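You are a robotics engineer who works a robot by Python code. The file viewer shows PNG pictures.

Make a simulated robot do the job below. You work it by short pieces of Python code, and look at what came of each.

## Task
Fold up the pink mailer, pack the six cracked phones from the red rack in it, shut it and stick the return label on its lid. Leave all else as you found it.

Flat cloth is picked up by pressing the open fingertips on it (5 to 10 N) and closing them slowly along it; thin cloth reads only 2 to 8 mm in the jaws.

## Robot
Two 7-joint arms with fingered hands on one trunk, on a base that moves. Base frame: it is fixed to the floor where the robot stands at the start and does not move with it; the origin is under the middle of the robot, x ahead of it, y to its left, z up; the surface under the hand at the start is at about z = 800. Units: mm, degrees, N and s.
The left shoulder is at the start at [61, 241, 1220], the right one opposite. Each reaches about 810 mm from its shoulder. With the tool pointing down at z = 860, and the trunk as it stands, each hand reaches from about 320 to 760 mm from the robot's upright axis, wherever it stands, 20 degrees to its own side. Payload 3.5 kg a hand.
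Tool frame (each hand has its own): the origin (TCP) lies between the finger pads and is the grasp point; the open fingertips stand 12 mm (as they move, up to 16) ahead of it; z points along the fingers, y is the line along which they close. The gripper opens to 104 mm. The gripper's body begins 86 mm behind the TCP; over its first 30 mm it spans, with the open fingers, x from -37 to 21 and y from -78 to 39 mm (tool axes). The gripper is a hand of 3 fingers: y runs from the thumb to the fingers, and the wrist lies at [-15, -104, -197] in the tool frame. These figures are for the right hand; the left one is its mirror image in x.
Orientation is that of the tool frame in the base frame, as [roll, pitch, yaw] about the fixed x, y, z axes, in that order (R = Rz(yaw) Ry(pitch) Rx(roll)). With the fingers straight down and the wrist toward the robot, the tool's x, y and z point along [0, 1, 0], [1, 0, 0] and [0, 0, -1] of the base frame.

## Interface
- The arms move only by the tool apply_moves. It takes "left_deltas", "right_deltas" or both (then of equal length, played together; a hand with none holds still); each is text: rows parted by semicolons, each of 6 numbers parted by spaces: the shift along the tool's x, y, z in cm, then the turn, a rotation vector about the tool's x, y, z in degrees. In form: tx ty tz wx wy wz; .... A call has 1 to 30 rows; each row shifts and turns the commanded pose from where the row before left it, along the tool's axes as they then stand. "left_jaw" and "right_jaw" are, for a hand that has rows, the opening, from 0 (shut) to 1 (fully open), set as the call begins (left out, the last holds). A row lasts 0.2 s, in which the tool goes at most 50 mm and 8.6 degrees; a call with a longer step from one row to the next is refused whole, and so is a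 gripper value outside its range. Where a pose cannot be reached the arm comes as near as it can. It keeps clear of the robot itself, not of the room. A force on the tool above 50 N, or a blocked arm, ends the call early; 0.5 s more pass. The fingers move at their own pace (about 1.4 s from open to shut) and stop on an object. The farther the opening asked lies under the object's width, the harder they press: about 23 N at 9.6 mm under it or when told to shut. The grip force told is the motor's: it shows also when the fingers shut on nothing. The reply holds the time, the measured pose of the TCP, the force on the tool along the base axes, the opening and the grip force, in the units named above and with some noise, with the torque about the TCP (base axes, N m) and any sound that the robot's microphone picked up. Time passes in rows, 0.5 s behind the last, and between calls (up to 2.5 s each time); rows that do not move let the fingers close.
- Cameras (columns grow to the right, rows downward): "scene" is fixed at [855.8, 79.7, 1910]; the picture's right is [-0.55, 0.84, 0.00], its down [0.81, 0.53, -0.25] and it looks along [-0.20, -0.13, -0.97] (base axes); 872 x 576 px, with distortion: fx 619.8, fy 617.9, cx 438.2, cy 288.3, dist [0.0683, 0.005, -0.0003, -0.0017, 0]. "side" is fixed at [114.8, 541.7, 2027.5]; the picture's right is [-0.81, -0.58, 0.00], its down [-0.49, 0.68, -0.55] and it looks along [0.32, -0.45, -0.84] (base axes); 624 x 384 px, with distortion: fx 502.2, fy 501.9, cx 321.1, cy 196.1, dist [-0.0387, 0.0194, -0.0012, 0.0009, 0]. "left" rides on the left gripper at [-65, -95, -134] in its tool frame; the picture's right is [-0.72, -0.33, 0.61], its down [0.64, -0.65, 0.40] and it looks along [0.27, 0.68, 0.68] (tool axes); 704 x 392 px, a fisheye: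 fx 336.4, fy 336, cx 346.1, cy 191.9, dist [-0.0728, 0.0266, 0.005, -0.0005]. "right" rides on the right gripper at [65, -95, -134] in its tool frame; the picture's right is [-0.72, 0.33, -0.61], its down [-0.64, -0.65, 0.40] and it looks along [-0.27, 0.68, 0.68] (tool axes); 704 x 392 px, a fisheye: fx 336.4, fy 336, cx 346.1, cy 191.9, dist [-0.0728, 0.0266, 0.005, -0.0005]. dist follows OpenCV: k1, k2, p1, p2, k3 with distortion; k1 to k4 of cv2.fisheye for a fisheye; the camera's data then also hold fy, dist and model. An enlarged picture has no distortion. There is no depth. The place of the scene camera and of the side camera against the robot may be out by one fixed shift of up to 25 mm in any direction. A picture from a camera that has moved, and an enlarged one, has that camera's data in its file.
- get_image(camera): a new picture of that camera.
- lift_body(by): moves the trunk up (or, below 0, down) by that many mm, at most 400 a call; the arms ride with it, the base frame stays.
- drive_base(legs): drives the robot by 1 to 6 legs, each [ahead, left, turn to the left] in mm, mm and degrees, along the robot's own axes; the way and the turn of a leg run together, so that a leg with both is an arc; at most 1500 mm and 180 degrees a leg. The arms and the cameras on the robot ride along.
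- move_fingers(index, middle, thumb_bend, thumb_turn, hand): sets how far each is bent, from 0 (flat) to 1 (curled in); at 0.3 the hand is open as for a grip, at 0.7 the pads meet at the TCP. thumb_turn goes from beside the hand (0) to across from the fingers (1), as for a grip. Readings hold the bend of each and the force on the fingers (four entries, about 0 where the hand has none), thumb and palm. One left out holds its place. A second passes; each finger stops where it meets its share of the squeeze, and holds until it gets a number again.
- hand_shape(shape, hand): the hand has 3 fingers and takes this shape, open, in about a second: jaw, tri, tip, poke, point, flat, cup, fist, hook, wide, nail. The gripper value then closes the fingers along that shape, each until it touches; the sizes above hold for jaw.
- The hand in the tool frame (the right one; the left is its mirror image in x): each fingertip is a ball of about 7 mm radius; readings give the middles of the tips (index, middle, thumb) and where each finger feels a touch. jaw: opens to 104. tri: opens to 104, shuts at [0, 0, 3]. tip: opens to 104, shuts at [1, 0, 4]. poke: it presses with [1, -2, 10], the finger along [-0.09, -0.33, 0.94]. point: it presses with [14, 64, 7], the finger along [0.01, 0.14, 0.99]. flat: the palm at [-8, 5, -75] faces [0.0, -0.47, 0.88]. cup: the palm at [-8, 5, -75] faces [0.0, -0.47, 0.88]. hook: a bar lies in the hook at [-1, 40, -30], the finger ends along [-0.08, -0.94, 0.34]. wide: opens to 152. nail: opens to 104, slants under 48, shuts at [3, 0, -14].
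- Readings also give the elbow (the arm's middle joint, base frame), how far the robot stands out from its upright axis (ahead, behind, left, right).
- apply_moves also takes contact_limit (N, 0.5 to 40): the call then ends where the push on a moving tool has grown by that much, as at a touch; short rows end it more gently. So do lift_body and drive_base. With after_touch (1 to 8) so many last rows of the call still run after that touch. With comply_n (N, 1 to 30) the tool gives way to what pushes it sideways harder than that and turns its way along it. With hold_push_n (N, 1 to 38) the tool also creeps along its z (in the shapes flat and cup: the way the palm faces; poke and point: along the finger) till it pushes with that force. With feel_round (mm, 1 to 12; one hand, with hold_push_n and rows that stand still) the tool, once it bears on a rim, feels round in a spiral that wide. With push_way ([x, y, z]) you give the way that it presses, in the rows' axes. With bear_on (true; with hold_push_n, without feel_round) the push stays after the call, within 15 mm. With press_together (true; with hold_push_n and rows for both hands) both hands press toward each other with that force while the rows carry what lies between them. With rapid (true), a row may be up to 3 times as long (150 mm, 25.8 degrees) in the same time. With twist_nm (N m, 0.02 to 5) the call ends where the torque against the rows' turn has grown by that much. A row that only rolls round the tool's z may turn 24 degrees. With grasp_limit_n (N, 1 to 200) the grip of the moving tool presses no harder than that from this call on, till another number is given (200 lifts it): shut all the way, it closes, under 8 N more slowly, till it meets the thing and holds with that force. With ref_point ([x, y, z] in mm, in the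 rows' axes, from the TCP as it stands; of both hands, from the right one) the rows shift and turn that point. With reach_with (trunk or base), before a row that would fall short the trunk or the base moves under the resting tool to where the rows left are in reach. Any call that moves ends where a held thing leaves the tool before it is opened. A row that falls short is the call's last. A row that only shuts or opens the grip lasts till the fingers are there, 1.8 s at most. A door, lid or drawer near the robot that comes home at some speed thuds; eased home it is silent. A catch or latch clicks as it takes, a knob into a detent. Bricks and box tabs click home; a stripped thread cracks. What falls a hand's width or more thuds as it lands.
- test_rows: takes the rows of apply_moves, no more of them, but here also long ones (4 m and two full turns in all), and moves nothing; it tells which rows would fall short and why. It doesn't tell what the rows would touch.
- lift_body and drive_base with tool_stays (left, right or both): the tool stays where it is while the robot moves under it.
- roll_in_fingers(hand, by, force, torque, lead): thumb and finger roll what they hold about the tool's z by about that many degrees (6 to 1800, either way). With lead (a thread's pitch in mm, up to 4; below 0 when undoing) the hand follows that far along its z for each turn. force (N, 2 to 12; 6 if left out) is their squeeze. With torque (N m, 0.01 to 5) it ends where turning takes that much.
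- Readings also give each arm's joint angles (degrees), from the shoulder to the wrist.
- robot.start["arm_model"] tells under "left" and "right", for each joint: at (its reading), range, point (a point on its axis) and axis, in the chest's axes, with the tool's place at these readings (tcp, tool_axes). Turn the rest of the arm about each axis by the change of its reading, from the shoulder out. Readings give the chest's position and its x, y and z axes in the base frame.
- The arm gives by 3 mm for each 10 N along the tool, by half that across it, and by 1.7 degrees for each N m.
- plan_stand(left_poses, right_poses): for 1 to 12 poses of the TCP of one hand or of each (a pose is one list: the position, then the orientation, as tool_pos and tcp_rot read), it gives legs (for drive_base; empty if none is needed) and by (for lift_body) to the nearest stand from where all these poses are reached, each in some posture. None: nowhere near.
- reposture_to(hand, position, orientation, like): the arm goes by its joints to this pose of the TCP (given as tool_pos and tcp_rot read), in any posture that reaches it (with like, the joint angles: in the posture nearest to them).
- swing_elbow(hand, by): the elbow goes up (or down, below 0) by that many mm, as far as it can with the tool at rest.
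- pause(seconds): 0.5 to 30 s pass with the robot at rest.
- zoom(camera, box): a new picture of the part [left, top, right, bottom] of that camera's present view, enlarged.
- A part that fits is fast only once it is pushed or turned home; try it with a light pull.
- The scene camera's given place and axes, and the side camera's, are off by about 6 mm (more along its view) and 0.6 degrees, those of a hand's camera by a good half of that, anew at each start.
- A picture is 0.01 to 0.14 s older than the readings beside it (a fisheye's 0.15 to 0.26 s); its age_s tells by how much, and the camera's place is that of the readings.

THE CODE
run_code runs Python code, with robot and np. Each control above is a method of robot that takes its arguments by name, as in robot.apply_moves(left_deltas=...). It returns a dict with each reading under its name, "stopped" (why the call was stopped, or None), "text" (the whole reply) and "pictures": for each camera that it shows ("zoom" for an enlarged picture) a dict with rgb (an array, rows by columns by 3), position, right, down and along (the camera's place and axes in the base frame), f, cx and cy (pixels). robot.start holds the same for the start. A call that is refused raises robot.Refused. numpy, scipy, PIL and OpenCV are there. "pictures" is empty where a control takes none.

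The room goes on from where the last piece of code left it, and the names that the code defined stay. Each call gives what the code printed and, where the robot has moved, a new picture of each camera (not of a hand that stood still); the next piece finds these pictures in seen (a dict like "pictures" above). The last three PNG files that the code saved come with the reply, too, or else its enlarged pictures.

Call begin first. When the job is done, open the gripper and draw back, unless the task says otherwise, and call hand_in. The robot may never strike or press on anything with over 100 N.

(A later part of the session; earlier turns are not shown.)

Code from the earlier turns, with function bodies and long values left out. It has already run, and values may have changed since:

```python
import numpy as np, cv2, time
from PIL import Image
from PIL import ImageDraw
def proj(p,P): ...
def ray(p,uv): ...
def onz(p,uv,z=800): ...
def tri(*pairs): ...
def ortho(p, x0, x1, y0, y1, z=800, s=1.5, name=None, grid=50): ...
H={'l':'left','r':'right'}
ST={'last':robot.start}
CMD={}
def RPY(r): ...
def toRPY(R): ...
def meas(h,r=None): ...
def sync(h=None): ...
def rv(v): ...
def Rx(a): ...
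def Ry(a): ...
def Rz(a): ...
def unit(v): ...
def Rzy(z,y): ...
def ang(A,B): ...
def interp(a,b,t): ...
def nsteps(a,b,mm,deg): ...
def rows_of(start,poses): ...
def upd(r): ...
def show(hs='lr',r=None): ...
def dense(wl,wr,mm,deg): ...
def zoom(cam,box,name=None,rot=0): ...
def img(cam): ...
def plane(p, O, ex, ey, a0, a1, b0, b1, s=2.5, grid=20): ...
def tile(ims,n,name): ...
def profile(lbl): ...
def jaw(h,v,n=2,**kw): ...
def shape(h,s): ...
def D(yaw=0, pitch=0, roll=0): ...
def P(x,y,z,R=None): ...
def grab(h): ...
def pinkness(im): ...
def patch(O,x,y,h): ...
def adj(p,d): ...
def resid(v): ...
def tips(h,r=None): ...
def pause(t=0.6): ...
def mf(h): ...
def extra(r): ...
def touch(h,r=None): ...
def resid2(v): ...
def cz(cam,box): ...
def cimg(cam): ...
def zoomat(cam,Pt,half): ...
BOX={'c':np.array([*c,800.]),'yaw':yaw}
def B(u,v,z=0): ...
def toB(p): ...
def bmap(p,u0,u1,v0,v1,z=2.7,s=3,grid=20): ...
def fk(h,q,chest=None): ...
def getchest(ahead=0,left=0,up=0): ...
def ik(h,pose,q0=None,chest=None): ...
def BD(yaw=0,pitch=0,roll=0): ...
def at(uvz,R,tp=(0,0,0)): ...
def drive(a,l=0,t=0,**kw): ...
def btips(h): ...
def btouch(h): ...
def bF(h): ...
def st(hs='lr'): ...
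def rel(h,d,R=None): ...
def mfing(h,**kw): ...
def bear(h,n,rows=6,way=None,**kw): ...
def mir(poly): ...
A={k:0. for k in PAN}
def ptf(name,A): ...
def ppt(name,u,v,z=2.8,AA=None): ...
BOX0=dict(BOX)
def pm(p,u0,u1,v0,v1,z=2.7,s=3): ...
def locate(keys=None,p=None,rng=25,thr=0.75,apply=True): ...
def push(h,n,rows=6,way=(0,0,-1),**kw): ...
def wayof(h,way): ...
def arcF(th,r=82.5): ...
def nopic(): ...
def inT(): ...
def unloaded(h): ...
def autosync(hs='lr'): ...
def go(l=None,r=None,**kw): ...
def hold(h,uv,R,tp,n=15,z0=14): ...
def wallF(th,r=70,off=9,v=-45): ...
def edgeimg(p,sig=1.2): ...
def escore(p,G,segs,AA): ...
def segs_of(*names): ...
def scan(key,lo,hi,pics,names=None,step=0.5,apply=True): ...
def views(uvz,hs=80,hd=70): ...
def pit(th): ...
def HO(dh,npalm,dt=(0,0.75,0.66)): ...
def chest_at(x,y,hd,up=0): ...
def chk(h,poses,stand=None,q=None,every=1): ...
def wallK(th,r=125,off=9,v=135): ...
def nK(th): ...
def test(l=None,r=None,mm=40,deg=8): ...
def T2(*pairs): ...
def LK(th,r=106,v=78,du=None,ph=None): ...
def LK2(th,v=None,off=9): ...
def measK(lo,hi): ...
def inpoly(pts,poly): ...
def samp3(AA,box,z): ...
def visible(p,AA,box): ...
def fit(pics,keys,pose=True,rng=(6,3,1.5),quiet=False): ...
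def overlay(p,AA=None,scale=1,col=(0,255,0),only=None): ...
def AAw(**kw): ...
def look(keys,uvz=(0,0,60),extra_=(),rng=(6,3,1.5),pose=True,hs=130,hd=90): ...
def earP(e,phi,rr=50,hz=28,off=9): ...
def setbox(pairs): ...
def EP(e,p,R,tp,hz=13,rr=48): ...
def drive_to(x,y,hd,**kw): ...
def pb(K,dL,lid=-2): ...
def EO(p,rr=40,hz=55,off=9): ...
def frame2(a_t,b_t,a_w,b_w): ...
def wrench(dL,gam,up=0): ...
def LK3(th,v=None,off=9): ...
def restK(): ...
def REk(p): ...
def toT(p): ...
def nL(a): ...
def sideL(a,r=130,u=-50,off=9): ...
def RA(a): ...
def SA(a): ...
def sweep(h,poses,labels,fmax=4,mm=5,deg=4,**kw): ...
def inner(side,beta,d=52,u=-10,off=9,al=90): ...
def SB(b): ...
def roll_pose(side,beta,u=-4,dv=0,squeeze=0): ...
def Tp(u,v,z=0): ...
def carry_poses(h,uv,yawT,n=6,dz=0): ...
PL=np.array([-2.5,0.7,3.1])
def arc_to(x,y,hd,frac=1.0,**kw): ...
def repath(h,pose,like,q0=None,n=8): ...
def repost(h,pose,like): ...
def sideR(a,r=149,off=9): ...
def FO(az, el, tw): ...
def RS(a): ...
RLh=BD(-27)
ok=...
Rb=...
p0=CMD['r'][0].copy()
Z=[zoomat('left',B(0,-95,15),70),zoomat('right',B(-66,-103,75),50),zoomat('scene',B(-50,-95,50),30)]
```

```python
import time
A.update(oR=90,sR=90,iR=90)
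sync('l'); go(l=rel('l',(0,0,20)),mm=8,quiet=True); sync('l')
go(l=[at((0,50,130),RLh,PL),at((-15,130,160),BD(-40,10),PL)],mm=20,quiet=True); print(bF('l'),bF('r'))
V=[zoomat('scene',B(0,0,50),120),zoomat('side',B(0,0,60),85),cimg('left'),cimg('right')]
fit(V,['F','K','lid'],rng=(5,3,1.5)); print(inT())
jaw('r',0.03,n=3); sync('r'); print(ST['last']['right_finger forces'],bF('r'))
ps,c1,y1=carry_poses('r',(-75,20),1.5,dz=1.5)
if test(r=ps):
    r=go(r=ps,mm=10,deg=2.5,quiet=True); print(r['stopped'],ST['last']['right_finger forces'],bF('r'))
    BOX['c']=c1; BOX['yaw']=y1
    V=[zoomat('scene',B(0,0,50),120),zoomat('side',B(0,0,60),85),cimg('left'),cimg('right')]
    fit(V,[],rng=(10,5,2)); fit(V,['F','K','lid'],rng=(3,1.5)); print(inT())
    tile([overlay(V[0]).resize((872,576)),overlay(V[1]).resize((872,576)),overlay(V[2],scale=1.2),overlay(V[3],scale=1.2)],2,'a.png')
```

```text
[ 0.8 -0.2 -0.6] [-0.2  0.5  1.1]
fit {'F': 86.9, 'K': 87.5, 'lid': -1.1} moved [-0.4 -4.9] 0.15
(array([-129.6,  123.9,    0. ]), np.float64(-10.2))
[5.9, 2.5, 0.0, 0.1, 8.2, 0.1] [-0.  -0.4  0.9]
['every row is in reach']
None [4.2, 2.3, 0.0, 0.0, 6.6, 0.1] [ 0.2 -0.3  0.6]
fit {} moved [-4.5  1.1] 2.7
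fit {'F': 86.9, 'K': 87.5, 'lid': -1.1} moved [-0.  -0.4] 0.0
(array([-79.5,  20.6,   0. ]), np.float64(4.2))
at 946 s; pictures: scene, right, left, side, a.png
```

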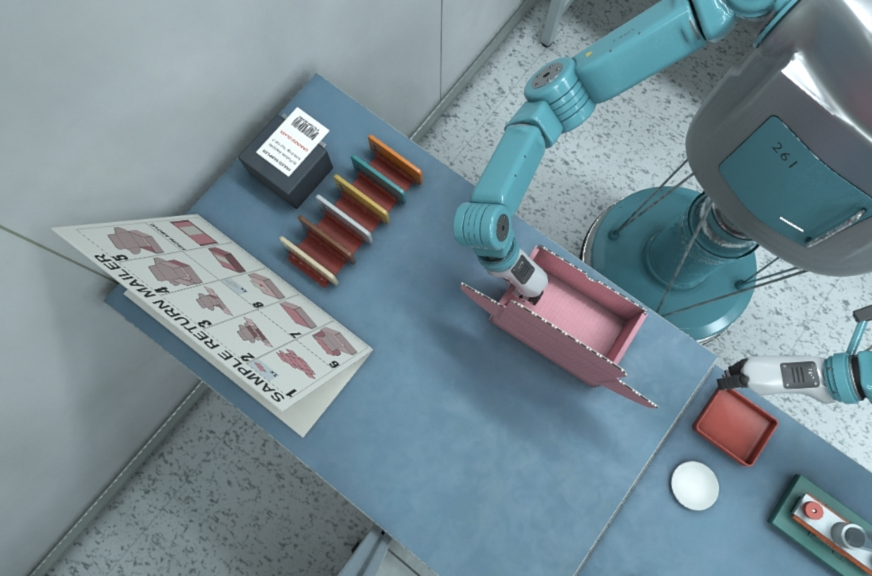

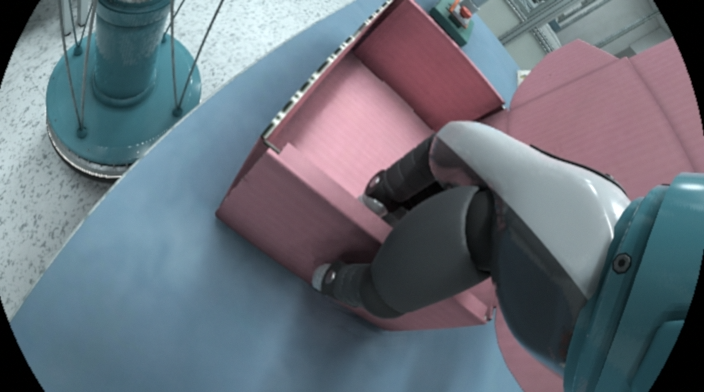

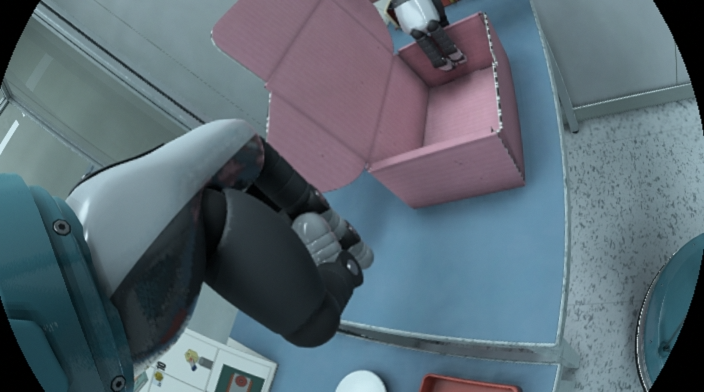

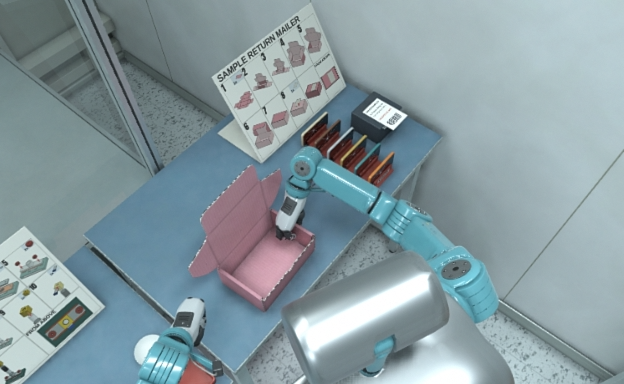

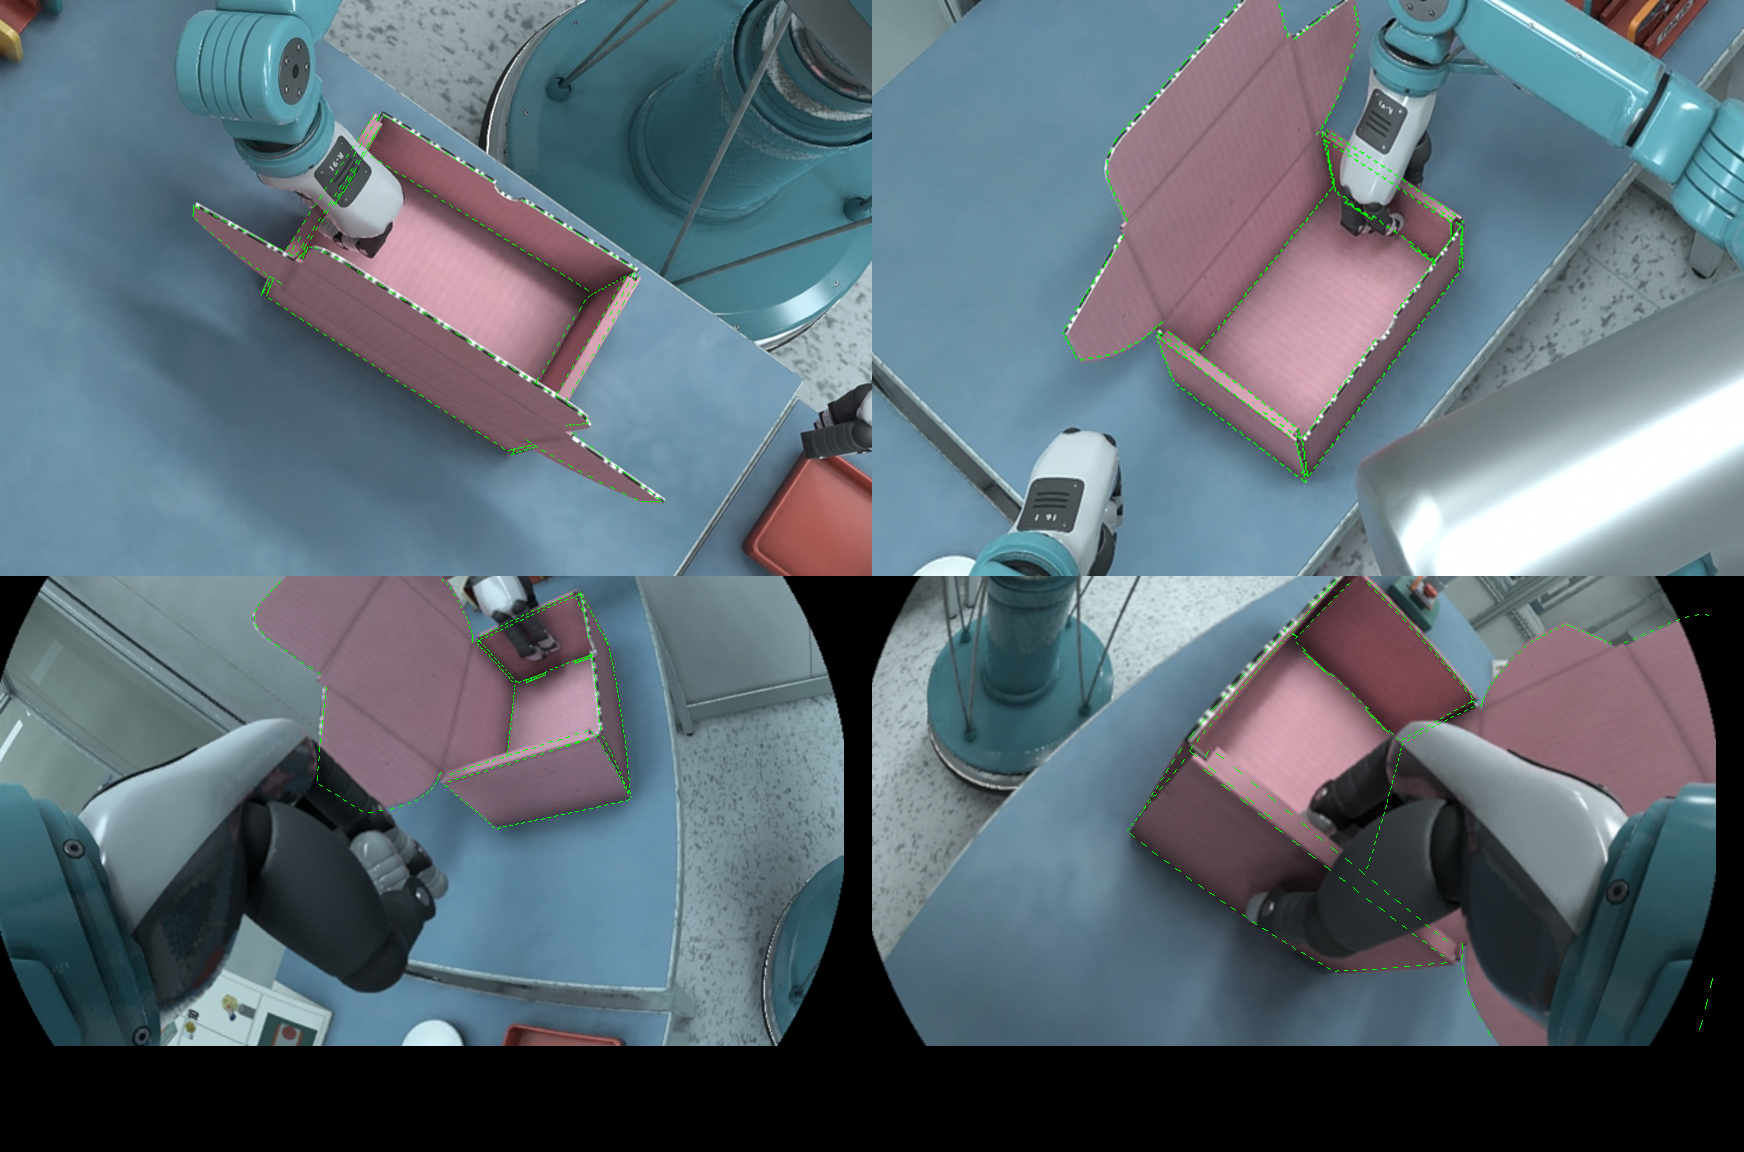

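```python
go(r=rel('r',(0,0,-1.5)),quiet=True)
jaw('r',0.3,n=3); sync('r')
go(r=rel('r',(-5,0,115)),mm=15,quiet=True); print(bF('r'))
go(r=rel('r',(-60,-40,10),BD(45,0)),mm=20,quiet=True); print(ST['last']['right_joint angles'])
Zs=cz('side',[205,0,355,165]); Zp=cz('scene',[255,110,435,300]); Zq=cz('side',[290,100,410,195])
Image.fromarray(Zs['rgb']).save('card.png'); print(Zs['rgb'].shape,Zp['rgb'].shape,Zq['rgb'].shape)
Image.fromarray(Zp['rgb']).save('p1.png'); Image.fromarray(Zq['rgb']).save('p2.png')
```

```text
[ 0.9 -0.1 -0.3]
[48.0, 52.0, -25.0, 112.4, 81.6, -83.7, -18.8]
(382, 624, 3) (577, 872, 3) (382, 624, 3)
at 952 s; pictures: scene, right, side, card.png, p1.png, p2.png
```

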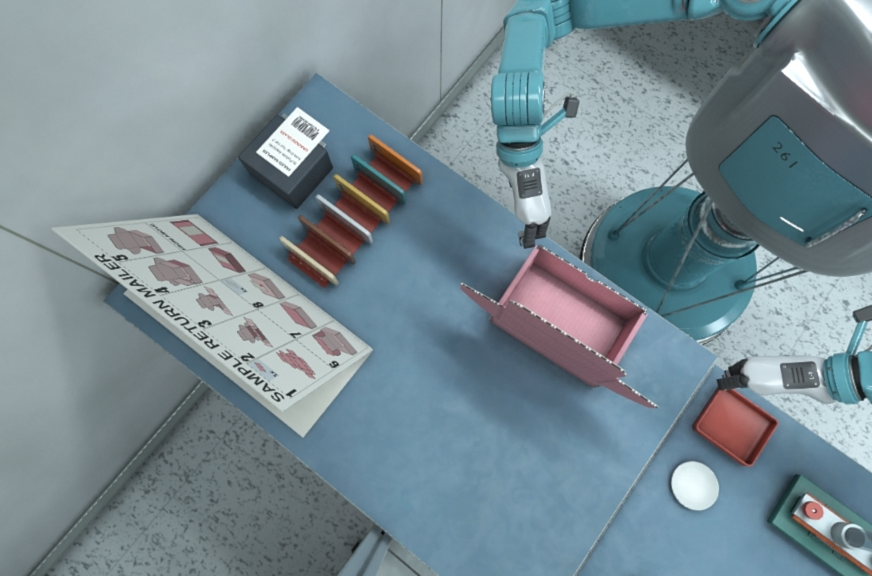

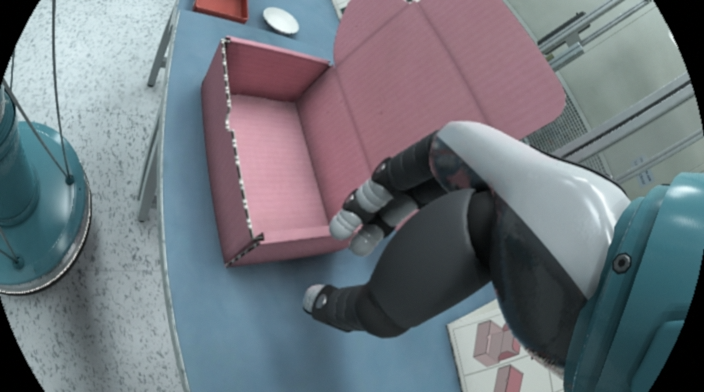

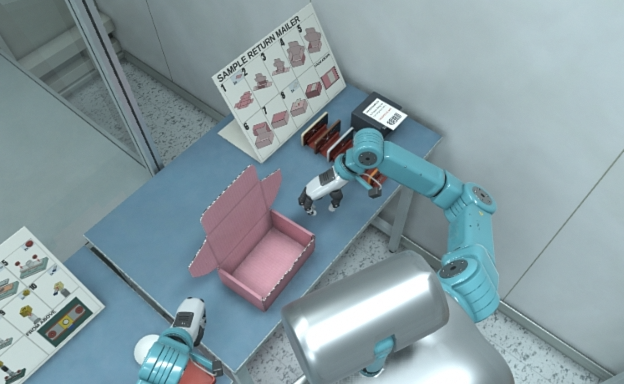

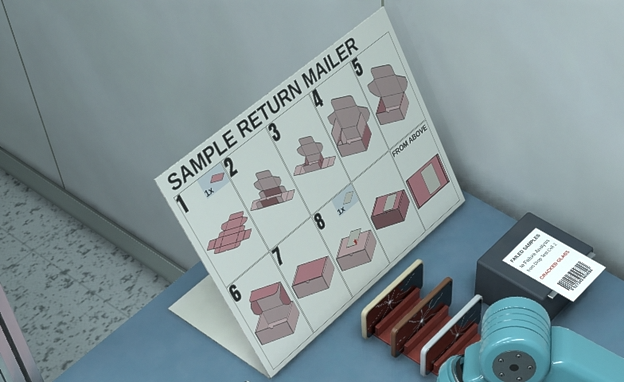

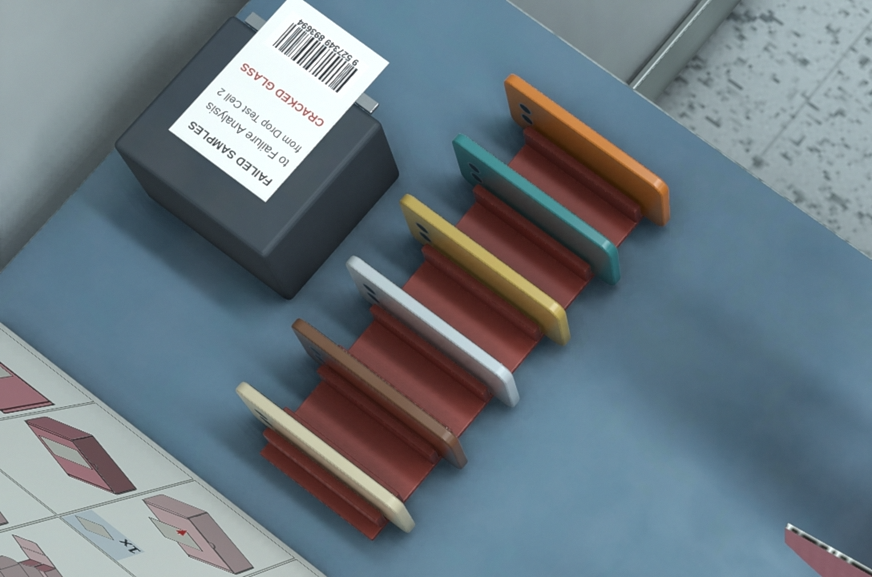

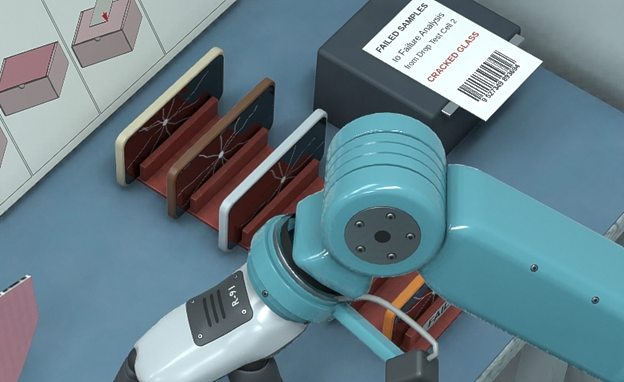

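```python
print(ST['last']['stands out'],ST['last']['right_elbow'])
def TD(yaw=0,pitch=0,roll=0): return Rz(BOX0['yaw'])@D(yaw,pitch,roll)
r=upd(robot.swing_elbow(hand='right',by=-70)); sync('r'); print(r['stands out'],r['right_elbow'],r['right_joint angles'])
arc_to(95,45,-6,frac=0.5,tool_stays='left'); print(ST['last']['stands out'],ST['last']['right_elbow'],np.round(toT(tips('r'))))
arc_to(95,45,-6,tool_stays='left'); print(ST['last']['stands out'],ST['last']['right_elbow'],np.round(toT(tips('r'))))
```

```text
[519.0, 240.0, 545.0, 549.0] [169.6, -149.7, 1042.3]
[519.0, 240.0, 546.0, 470.0] [205.8, -84.4, 973.4] [40.7, 32.3, -4.4, 112.8, 67.8, -104.6, -24.8]
[81.1, 202.3, -10.3] None []
[519.0, 240.0, 610.0, 471.0] [243.8, -234.7, 971.5] [[ -88. -237.  161.]
 [ -74. -246.  161.]
 [-111. -276.  161.]]
[95.9, 46.4, -6.0] None []
[519.0, 240.0, 600.0, 471.0] [289.4, -377.5, 970.9] [[ -43. -359.  160.]
 [ -29. -367.  160.]
 [ -64. -399.  160.]]
at 961 s; pictures: scene, right, side
```

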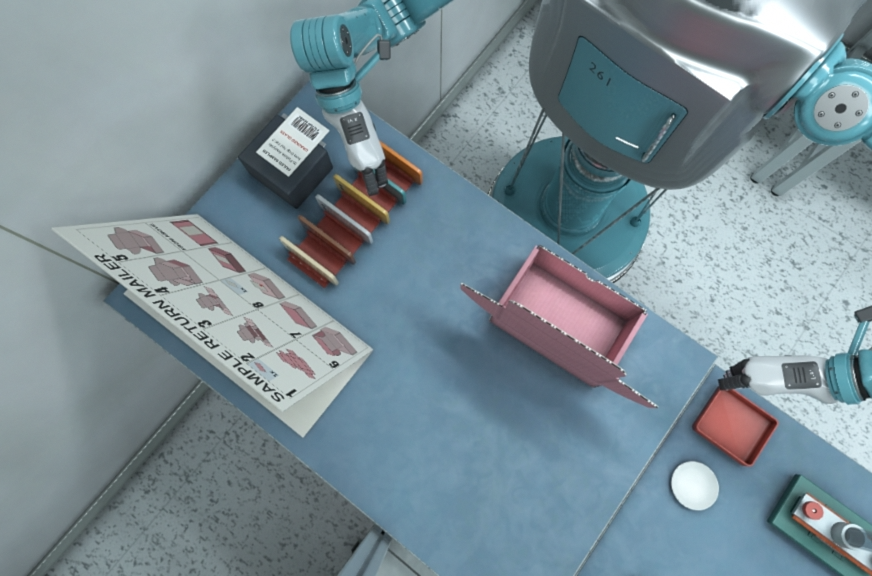

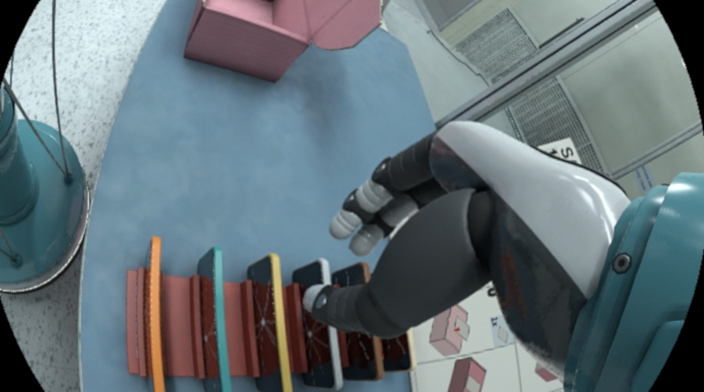

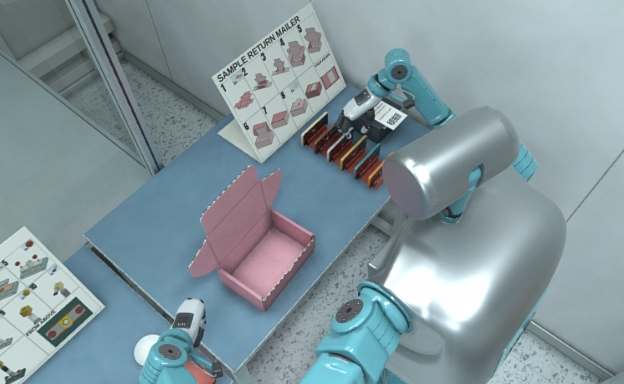

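```python
def TP(u,v,z,R,tp=(0,0,0)): return (Tp(u,v,z)-R@np.array(tp,float),R)
pa=TP(-110,-400,150,TD(0,0)); 
if test(r=pa):
    go(r=pa,mm=25,quiet=True); pause(0.5); print(ST['last']['stands out'],ST['last']['right_joint angles'])
    Va=zoomat('right',Tp(-60,-405,50),130); Va0=cimg('right')
pb=TP(-90,-270,140,TD(-35,0)); 
if test(r=pb):
    go(r=pb,mm=25,quiet=True); pause(0.5); print(ST['last']['stands out'],ST['last']['right_joint angles'])
    Vb=zoomat('right',Tp(-20,-405,40),130); Vb0=cimg('right')
    Zq=cz('side',[290,100,410,195])
Image.fromarray(Va['rgb']).save('p1.png'); Image.fromarray(Vb['rgb']).save('p2.png'); Image.fromarray(Zq['rgb']).save('p3.png')
```

```text
['every row is in reach']
[473.0, 240.0, 600.0, 531.0] [26.0, 46.6, -10.3, 142.9, 40.1, -103.0, 40.7]
['every row is in reach']
[478.0, 240.0, 600.0, 425.0] [88.8, 30.2, -88.1, 128.7, 51.5, -115.8, 123.2]
at 966 s; pictures: scene, right, side, p1.png, p2.png, p3.png
```

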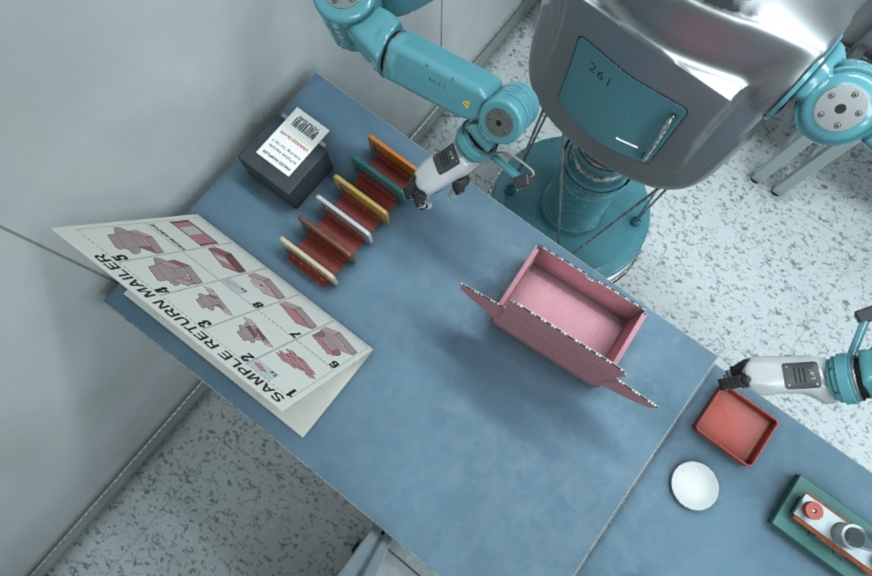

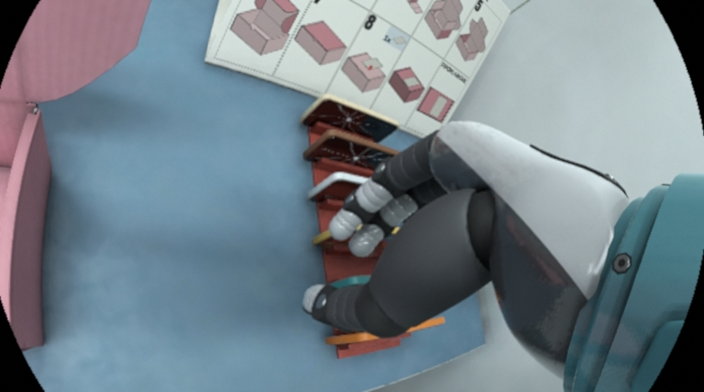

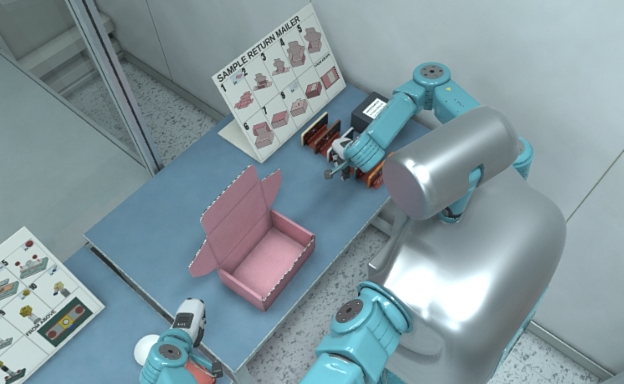

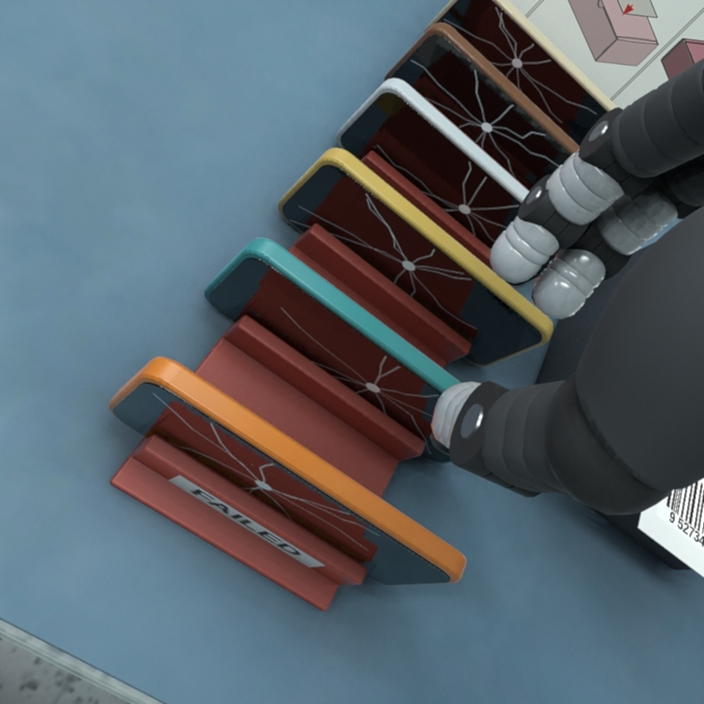

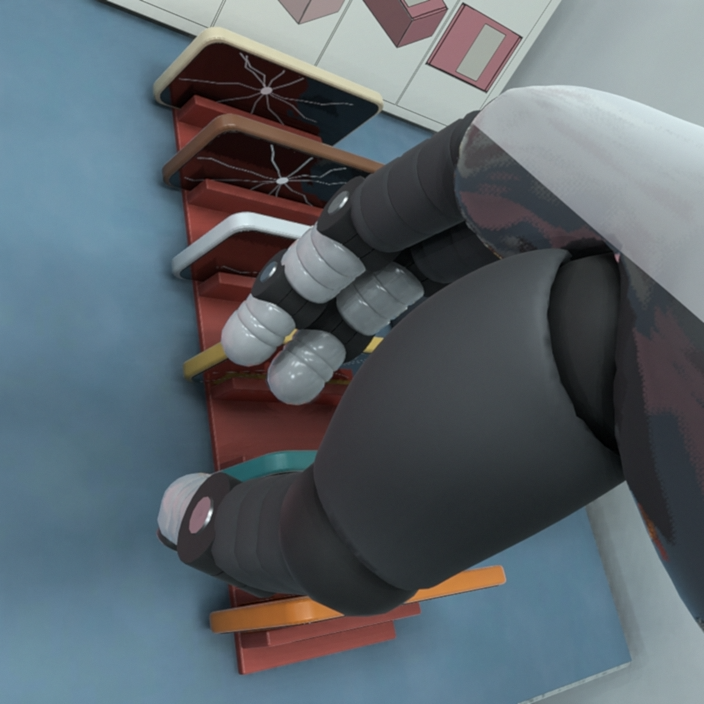

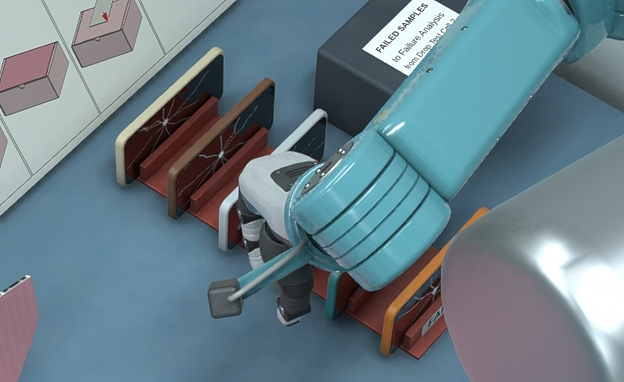

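```python
for a,b in [((514,80),(165,367)),((661,188),(165,367)),((514,80),(458,563)),((407,200),(545,322)),((560,312),(337,156))]:
    X,e=tri((Zp,a),(Va,b)); print(np.round(toT(X),1),e)
X,e=tri((Zp,(400,508)),(Vb,(215,33)),(Zq,(123,135))); print(np.round(toT(X),1),e)
X,e=tri((Zp,(242,388)),(Vb,(378,98)),(Zq,(216,50))); print(np.round(toT(X),1),e)
X,e=tri((Va,(263,486)),(Zq,(437,290))); print('crack o',np.round(toT(X),1),e)
X,e=tri((Va,(517,63)),(Vb,(266,90)),(Zq,(165,124))); print('crack c',np.round(toT(X),1),e)
X,e=tri((Va,(486,128)),(Vb,(282,180)),(Zq,(222,155))); print('crack b',np.round(toT(X),1),e)
```

```text
[-130.6 -386.1  131.7] [47.0, 47.0]
[-133.9 -346.8   61.4] [2.4, 2.4]
[-134.5 -458.5   67.1] [1.5, 1.5]
[ -34.8 -459.2   64.4] [0.1, 0.1]
[ -35.5 -346.1   60.9] [2.7, 2.7]
[ 113.1 -344.2   62.7] [3.2, 1.6, 2.9]
[ 115.2 -460.3   60.3] [1.5, 0.9, 0.8]
crack o [-137.5 -401.    28.8] [0.8, 0.8]
crack c [ 111.4 -393.1   39.7] [1.8, 0.3, 1.9]
crack b [  61.5 -399.7   33.3] [1.2, 0.2, 1.2]
at 966 s; pictures: none, as the robot has not moved
```

```python
def phone_outline(L,W,T,rc=8,n=5):
    pts=[]
    for cx,cy,a0 in [(L/2-rc,W/2-rc,0),(-L/2+rc,W/2-rc,90),(-L/2+rc,-W/2+rc,180),(L/2-rc,-W/2+rc,270)]:
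        for a in np.radians(np.linspace(a0,a0+90,n)): pts.append((cx+rc*np.cos(a),cy+rc*np.sin(a)))
    pts=np.array(pts+[pts[0]]); out=[]
    for p,q in zip(pts[:-1],pts[1:]):
        m=max(1,int(np.linalg.norm(q-p)/4))
        for s in range(m): out.append(p+(q-p)*s/m)
    out=np.array(out); tg=np.roll(out,-1,0)-np.roll(out,1,0); tg/=np.linalg.norm(tg,axis=1,keepdims=True)
    return out,tg
def phone_pts(c,R,L,W,T):   # R columns: long, wide, normal
    o,tg=phone_outline(L,W,T); P_=[];D_=[];S_=[]
    for s in (-1,1):
        P_.append(c+np.c_[o,np.full(len(o),s*T/2)]@R.T); D_.append(np.c_[tg,np.zeros(len(o))]@R.T); S_.append(np.full(len(o),s))
    nrm=np.c_[tg[:,1],-tg[:,0],np.zeros(len(o))]@R.T
    return np.vstack(P_),np.vstack(D_),np.concatenate(S_),np.vstack([nrm,nrm])
def phone_vis(p,c,R,L,W,T):
    Pw,Dw,S,N=phone_pts(c,R,L,W,T); w=p['position']-Pw
    return (((w@R[:,2])*S>0)|((w*N).sum(1)>0))
def draw_phone(I,p,c,R,L,W,T,scale=1,col=(0,255,0)):
    d=ImageDraw.Draw(I); Pw,Dw,S,N=phone_pts(c,R,L,W,T); m=phone_vis(p,c,R,L,W,T)
    for a,b in zip(proj(p,Pw[m]-Dw[m]*.8),proj(p,Pw[m]+Dw[m]*.8)): d.line([tuple((a+.5)*scale-.5),tuple((b+.5)*scale-.5)],fill=col)
    return I
def rackphone(i,x):
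    u0,du,v0,z0,L,W,T,yw=x; Q=Rz(BOX0['yaw']+yw); R=Q@np.array([[0,0,1],[1,0,0],[0,1,0.]])
    return Tp(u0,v0,z0+W/2)+Q@[du*i,0,0],R,L,W,T
def tens(p,sig):
    f=np.log(p['rgb'].astype(np.float32)+8); g=cv2.GaussianBlur(f,(0,0),1.0); gx=cv2.Sobel(g,cv2.CV_32F,1,0); gy=cv2.Sobel(g,cv2.CV_32F,0,1)
    J=np.stack([(gx*gx).sum(2),(gx*gy).sum(2),(gy*gy).sum(2)],2); mag=np.sqrt(J[...,0]+J[...,2])+1e-6
    J*=(np.minimum(mag,0.7)/mag**2)[...,None]; return cv2.GaussianBlur(J,(0,0),sig)
def escore2(p,G,Pw,Dw):
    if len(Pw)==0: return 0
    uv=proj(p,Pw); d=proj(p,Pw+Dw)-uv; d/=np.linalg.norm(d,axis=1,keepdims=True)+1e-9; q=uv.astype(np.float32)[None]
    J=cv2.remap(G,q[...,0],q[...,1],cv2.INTER_LINEAR)[0]; return (J[:,0]*d[:,1]**2-2*J[:,1]*d[:,0]*d[:,1]+J[:,2]*d[:,0]**2).mean()
from scipy.optimize import minimize
x=np.array([-134.5,49.7,-402.5,4,124,60,8.5,0.0]); PV=[Zp,Va,Vb,Zq]
for sig in (4,2,1):
    Gs=[tens(p,sig) for p in PV]
    def sc(x):
        t=0
        for i in range(6):
            ph=rackphone(i,x); Pw,Dw,S,N=phone_pts(*ph)
            for p,G in zip(PV,Gs):
                m=phone_vis(p,*ph); t+=escore2(p,G,Pw[m],Dw[m])
        return -t
    for it in range(2):
        for i,stp in enumerate([1,.3,1,1,1,1,.5,.3]):
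            c=np.linspace(-1,1,7)*stp*sig*0.8; x[i]+=c[int(np.argmin([sc(x+np.eye(8)[i]*d) for d in c]))]
    print(np.round(x,1))
XR=x.copy()
ims=[]
for p in PV:
    I=Image.fromarray(p['rgb'])
    for i in range(6): draw_phone(I,p,*rackphone(i,x))
    ims.append(I)
tile(ims,2,'a.png')
```

```text
[-134.5   49.7 -405.7    2.9  119.7   60.     6.9    0.3]
[-134.5   49.7 -404.1    3.5  118.7   60.     7.7    0.2]
[-134.5   49.7 -404.1    3.2  119.5   60.     7.6    0.2]
at 966 s; pictures: a.png
```

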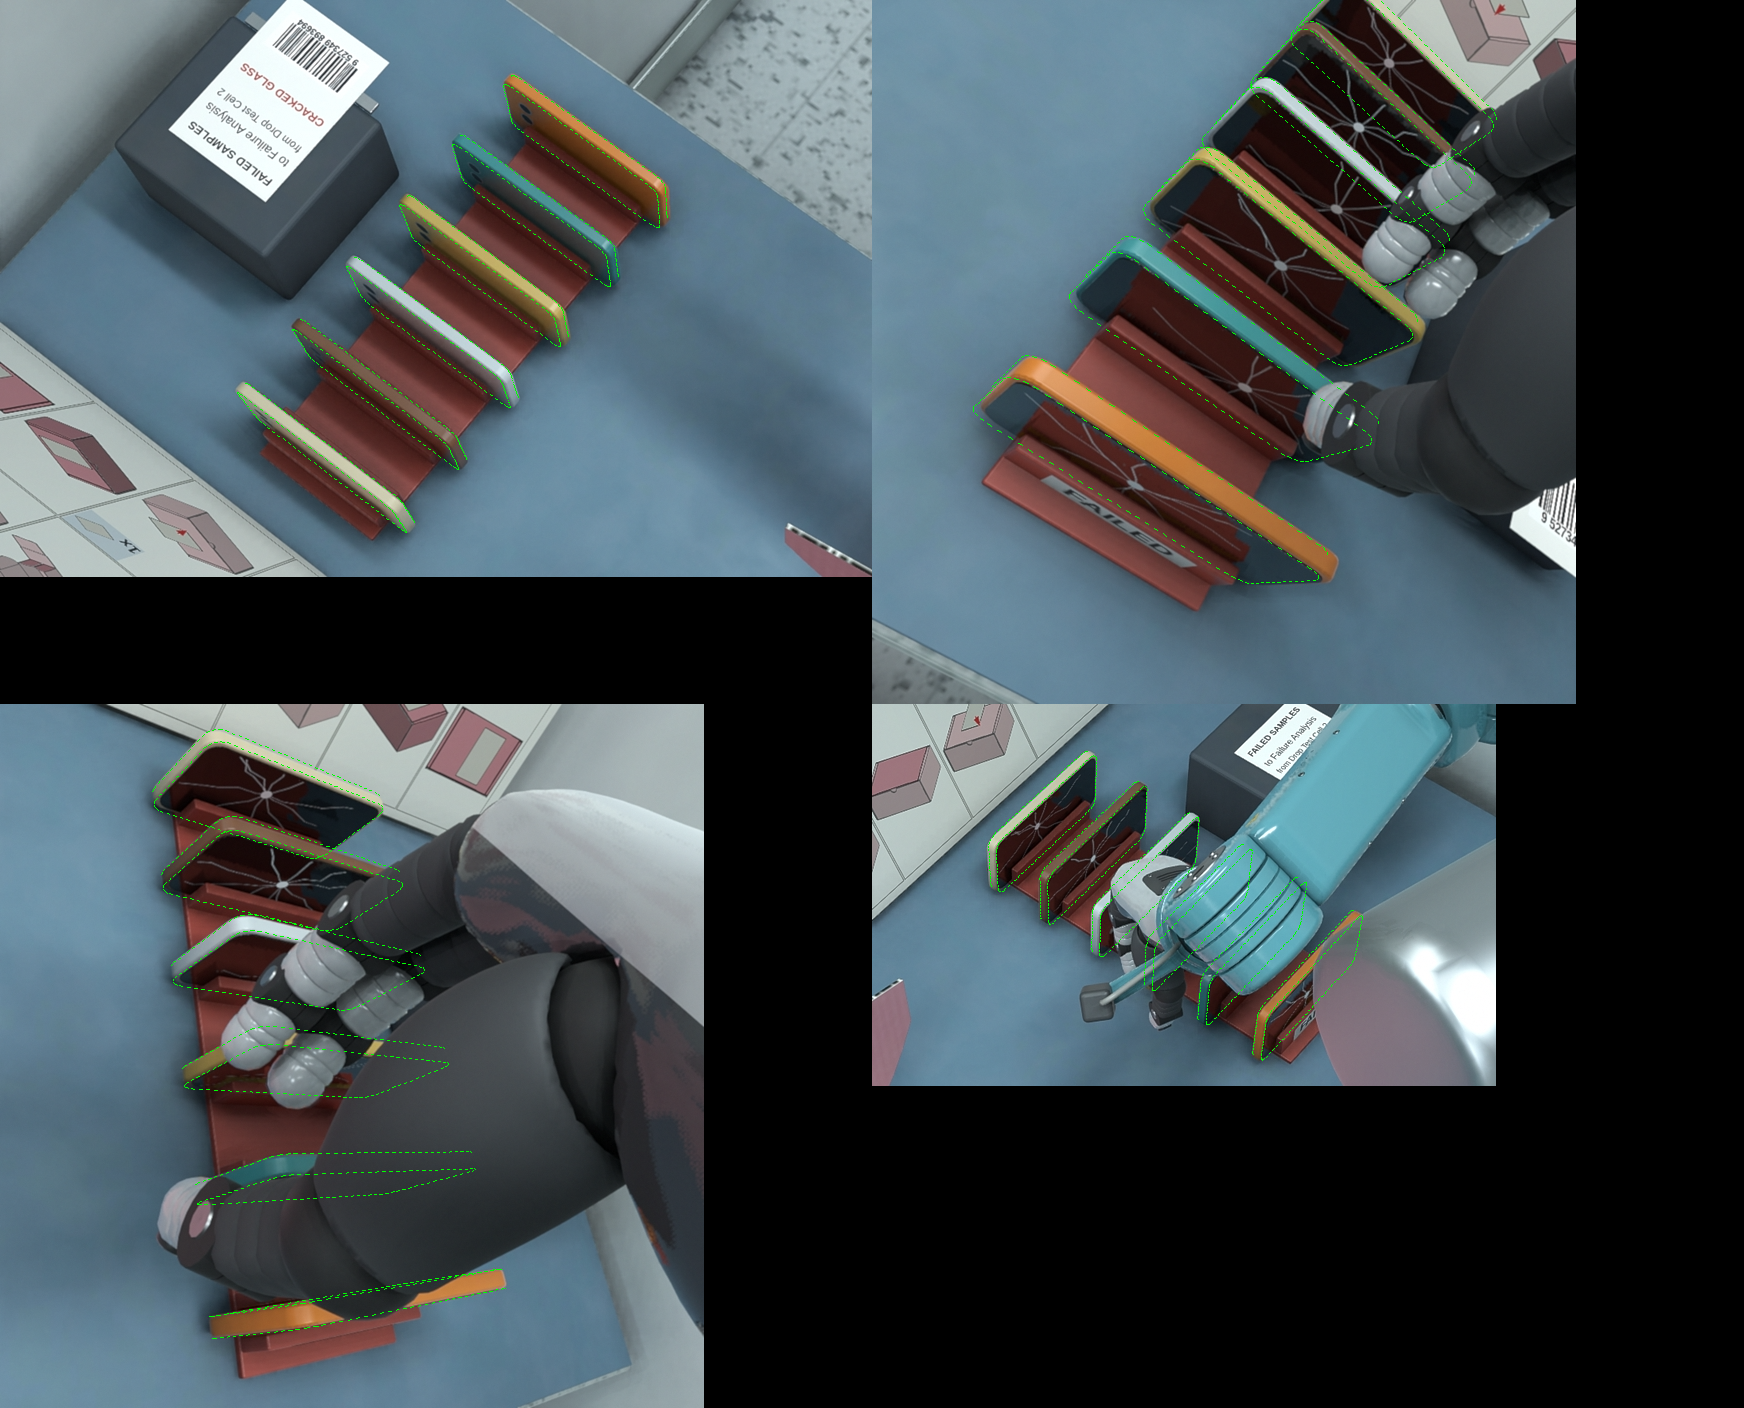

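```python
PC=np.array([0,0,3.6])
def pick_pose(i,dz=0,off=28):
    c,R,L,W,T=rackphone(i,XR); Rr=TD(XR[7]); return (c+Rz(BOX0['yaw'])@[-0.5,-off,7+dz]-Rr@PC,Rr)
def chkT(h,poses,q=None):
    ch=getchest()
    for ps in poses:
        q,e,a=ik(h,ps,q,ch); pts=fk(h,q,ch)[2]
        print(h,np.round(toT(ps[0])).astype(int),'err %.0f %.0f'%(e,a),'q',np.round(q).astype(int),'elbow',np.round(toT(pts[3])).astype(int),'wrist',np.round(toT(pts[5])).astype(int))
qn=[30,35,-30,120,40,-85,20]
chkT('r',[pick_pose(0,70),pick_pose(0),pick_pose(2),pick_pose(5),pick_pose(5,70)],q=qn)
for hd in (60,75,90):
    Rr=TD(hd,45); pr=TP(-110,-260,135,Rr,PC); chkT('r',[pr],q=qn)
    Rl=TD(hd-180,45); chkT('l',[TP(-150,-240,130,Rl,PC)],q=qn)
Rr=TD(0,70); chkT('r',[TP(-80,-270,125,Rr,PC)],q=qn); chkT('l',[TP(-75,-225,125,TD(0,-20),PC)],q=qn)
chkT('l',[at((0,0,130),BD(0),PC),at((0,0,10),BD(0),PC)],q=qn)
print(ST['last']['left_joint angles'])
```

```text
r [-135 -432  114] err 1 0 q [  7  44   4 144  37 -96  31] elbow [-435 -576  158] wrist [-238 -448  311]
r [-135 -432   44] err 0 0 q [ -4  41   1 138  27 -82  27] elbow [-477 -560  145] wrist [-239 -448  241]
r [ -36 -432   44] err 0 0 q [ 19  35  -9 119  27 -83  21] elbow [-383 -534  133] wrist [-140 -447  241]
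r [ 114 -431   44] err 0 0 q [ 46  23 -18  79  24 -74  10] elbow [-259 -481  169] wrist [   9 -447  241]
r [ 114 -431  114] err 0 0 q [ 52  24 -17  84  26 -84  11] elbow [-241 -487  191] wrist [   9 -447  311]
r [-111 -262  138] err 0 0 q [  2  18   7 127  86 -66 -52] elbow [-460 -460   87] wrist [-205 -454  203]
l [-149 -238  132] err 0 0 q [ 37  -7 -23  83  89 -95 -69] elbow [-269   63  124] wrist [-29 -60 198]
r [-111 -262  138] err 0 0 q [ 12  16   8 115  94 -83 -58] elbow [-406 -453   88] wrist [-151 -472  203]
l [-149 -238  132] err 0 0 q [ 29   0 -27  99  85 -79 -61] elbow [-305   98   99] wrist [-80 -35 198]
r [-110 -262  138] err 0 0 q [ 23  15   5 102 100 -97 -63] elbow [-354 -451  100] wrist [ -95 -476  203]
l [-150 -238  132] err 0 0 q [ 23   8 -33 112  76 -59 -50] elbow [-333  141   89] wrist [-135  -24  198]
r [ -83 -270  126] err 0 0 q [ 23  42 -75 124 -85 -76  98] elbow [-390 -548  141] wrist [-304 -285   96]
l [ -74 -225  128] err 0 0 q [  65  -10  -57   86   30 -115   69] elbow [-181   30  226] wrist [-104 -210  349]
l [-80  21 134] err 0 0 q [  47   33  -45  137   24 -115   64] elbow [-245  257  181] wrist [-185   28  331]
l [-80  21  14] err 0 0 q [ 34  37 -55 128   9 -93  67] elbow [-300  276  153] wrist [-185   28  211]
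[51.2, 108.3, -60.6, 117.1, 140.2, -37.5, -65.7]
at 966 s; pictures: none, as the robot has not moved
```

```python
def Tt(h): return np.round(toT(tips(h)),1)
def TF(h): return np.round(mf(h)@Rz(BOX0['yaw']),1)
def ffs(h): return ST['last'][H[h]+'_finger forces']
hov=pick_pose(0,55)
if test(r=[hov,pick_pose(0)]):
    go(r=hov,rj=0.19,mm=25,quiet=True); print(Tt('r').tolist(),ST['last']['stands out'],ST['last']['right_joint angles'],ST['last']['right_gripper_width'])
    V1=zoomat('right',Tp(-134,-420,60),80)
    I=Image.fromarray(V1['rgb']); draw_phone(I,V1,*rackphone(0,XR)); draw_phone(I,V1,*rackphone(1,XR))
    r=go(r=pick_pose(0),mm=6,quiet=True,contact_limit=3); print(r['stopped'],Tt('r').tolist(),TF('r'),ffs('r'))
    V2=zoomat('right',Tp(-134,-420,45),80); I2=Image.fromarray(V2['rgb']); draw_phone(I2,V2,*rackphone(0,XR))
    tile([I,I2],2,'a.png')
```

```text
['every row is in reach']
STOPPED stopped in row 7 (right hand): the arm was blocked (forearm on something outside); the commanded pose is now the measured one
[[-100.9, -374.0, 108.3], [-103.8, -390.4, 108.6], [-136.3, -373.6, 109.3]] [460.0, 240.0, 601.0, 566.0] [90.9, 66.4, -98.9, 143.8, 38.2, -82.7, 91.5] 18.2
STOPPED stopped in row 4 (right hand): the arm was blocked; the commanded pose is now the measured one
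stopped in row 4 (right hand): the arm was blocked; the commanded pose is now the measured one [[-104.5, -373.8, 97.9], [-106.8, -390.2, 98.3], [-139.9, -374.6, 98.7]] [-0.1 -0.3 -0.6] [0.1, 0.1, 0.0, 0.1, 0.1, 0.1]
at 970 s; hardest press of base, trunk or arm so far: 50 N; pictures: scene, right, left, side, a.png
```

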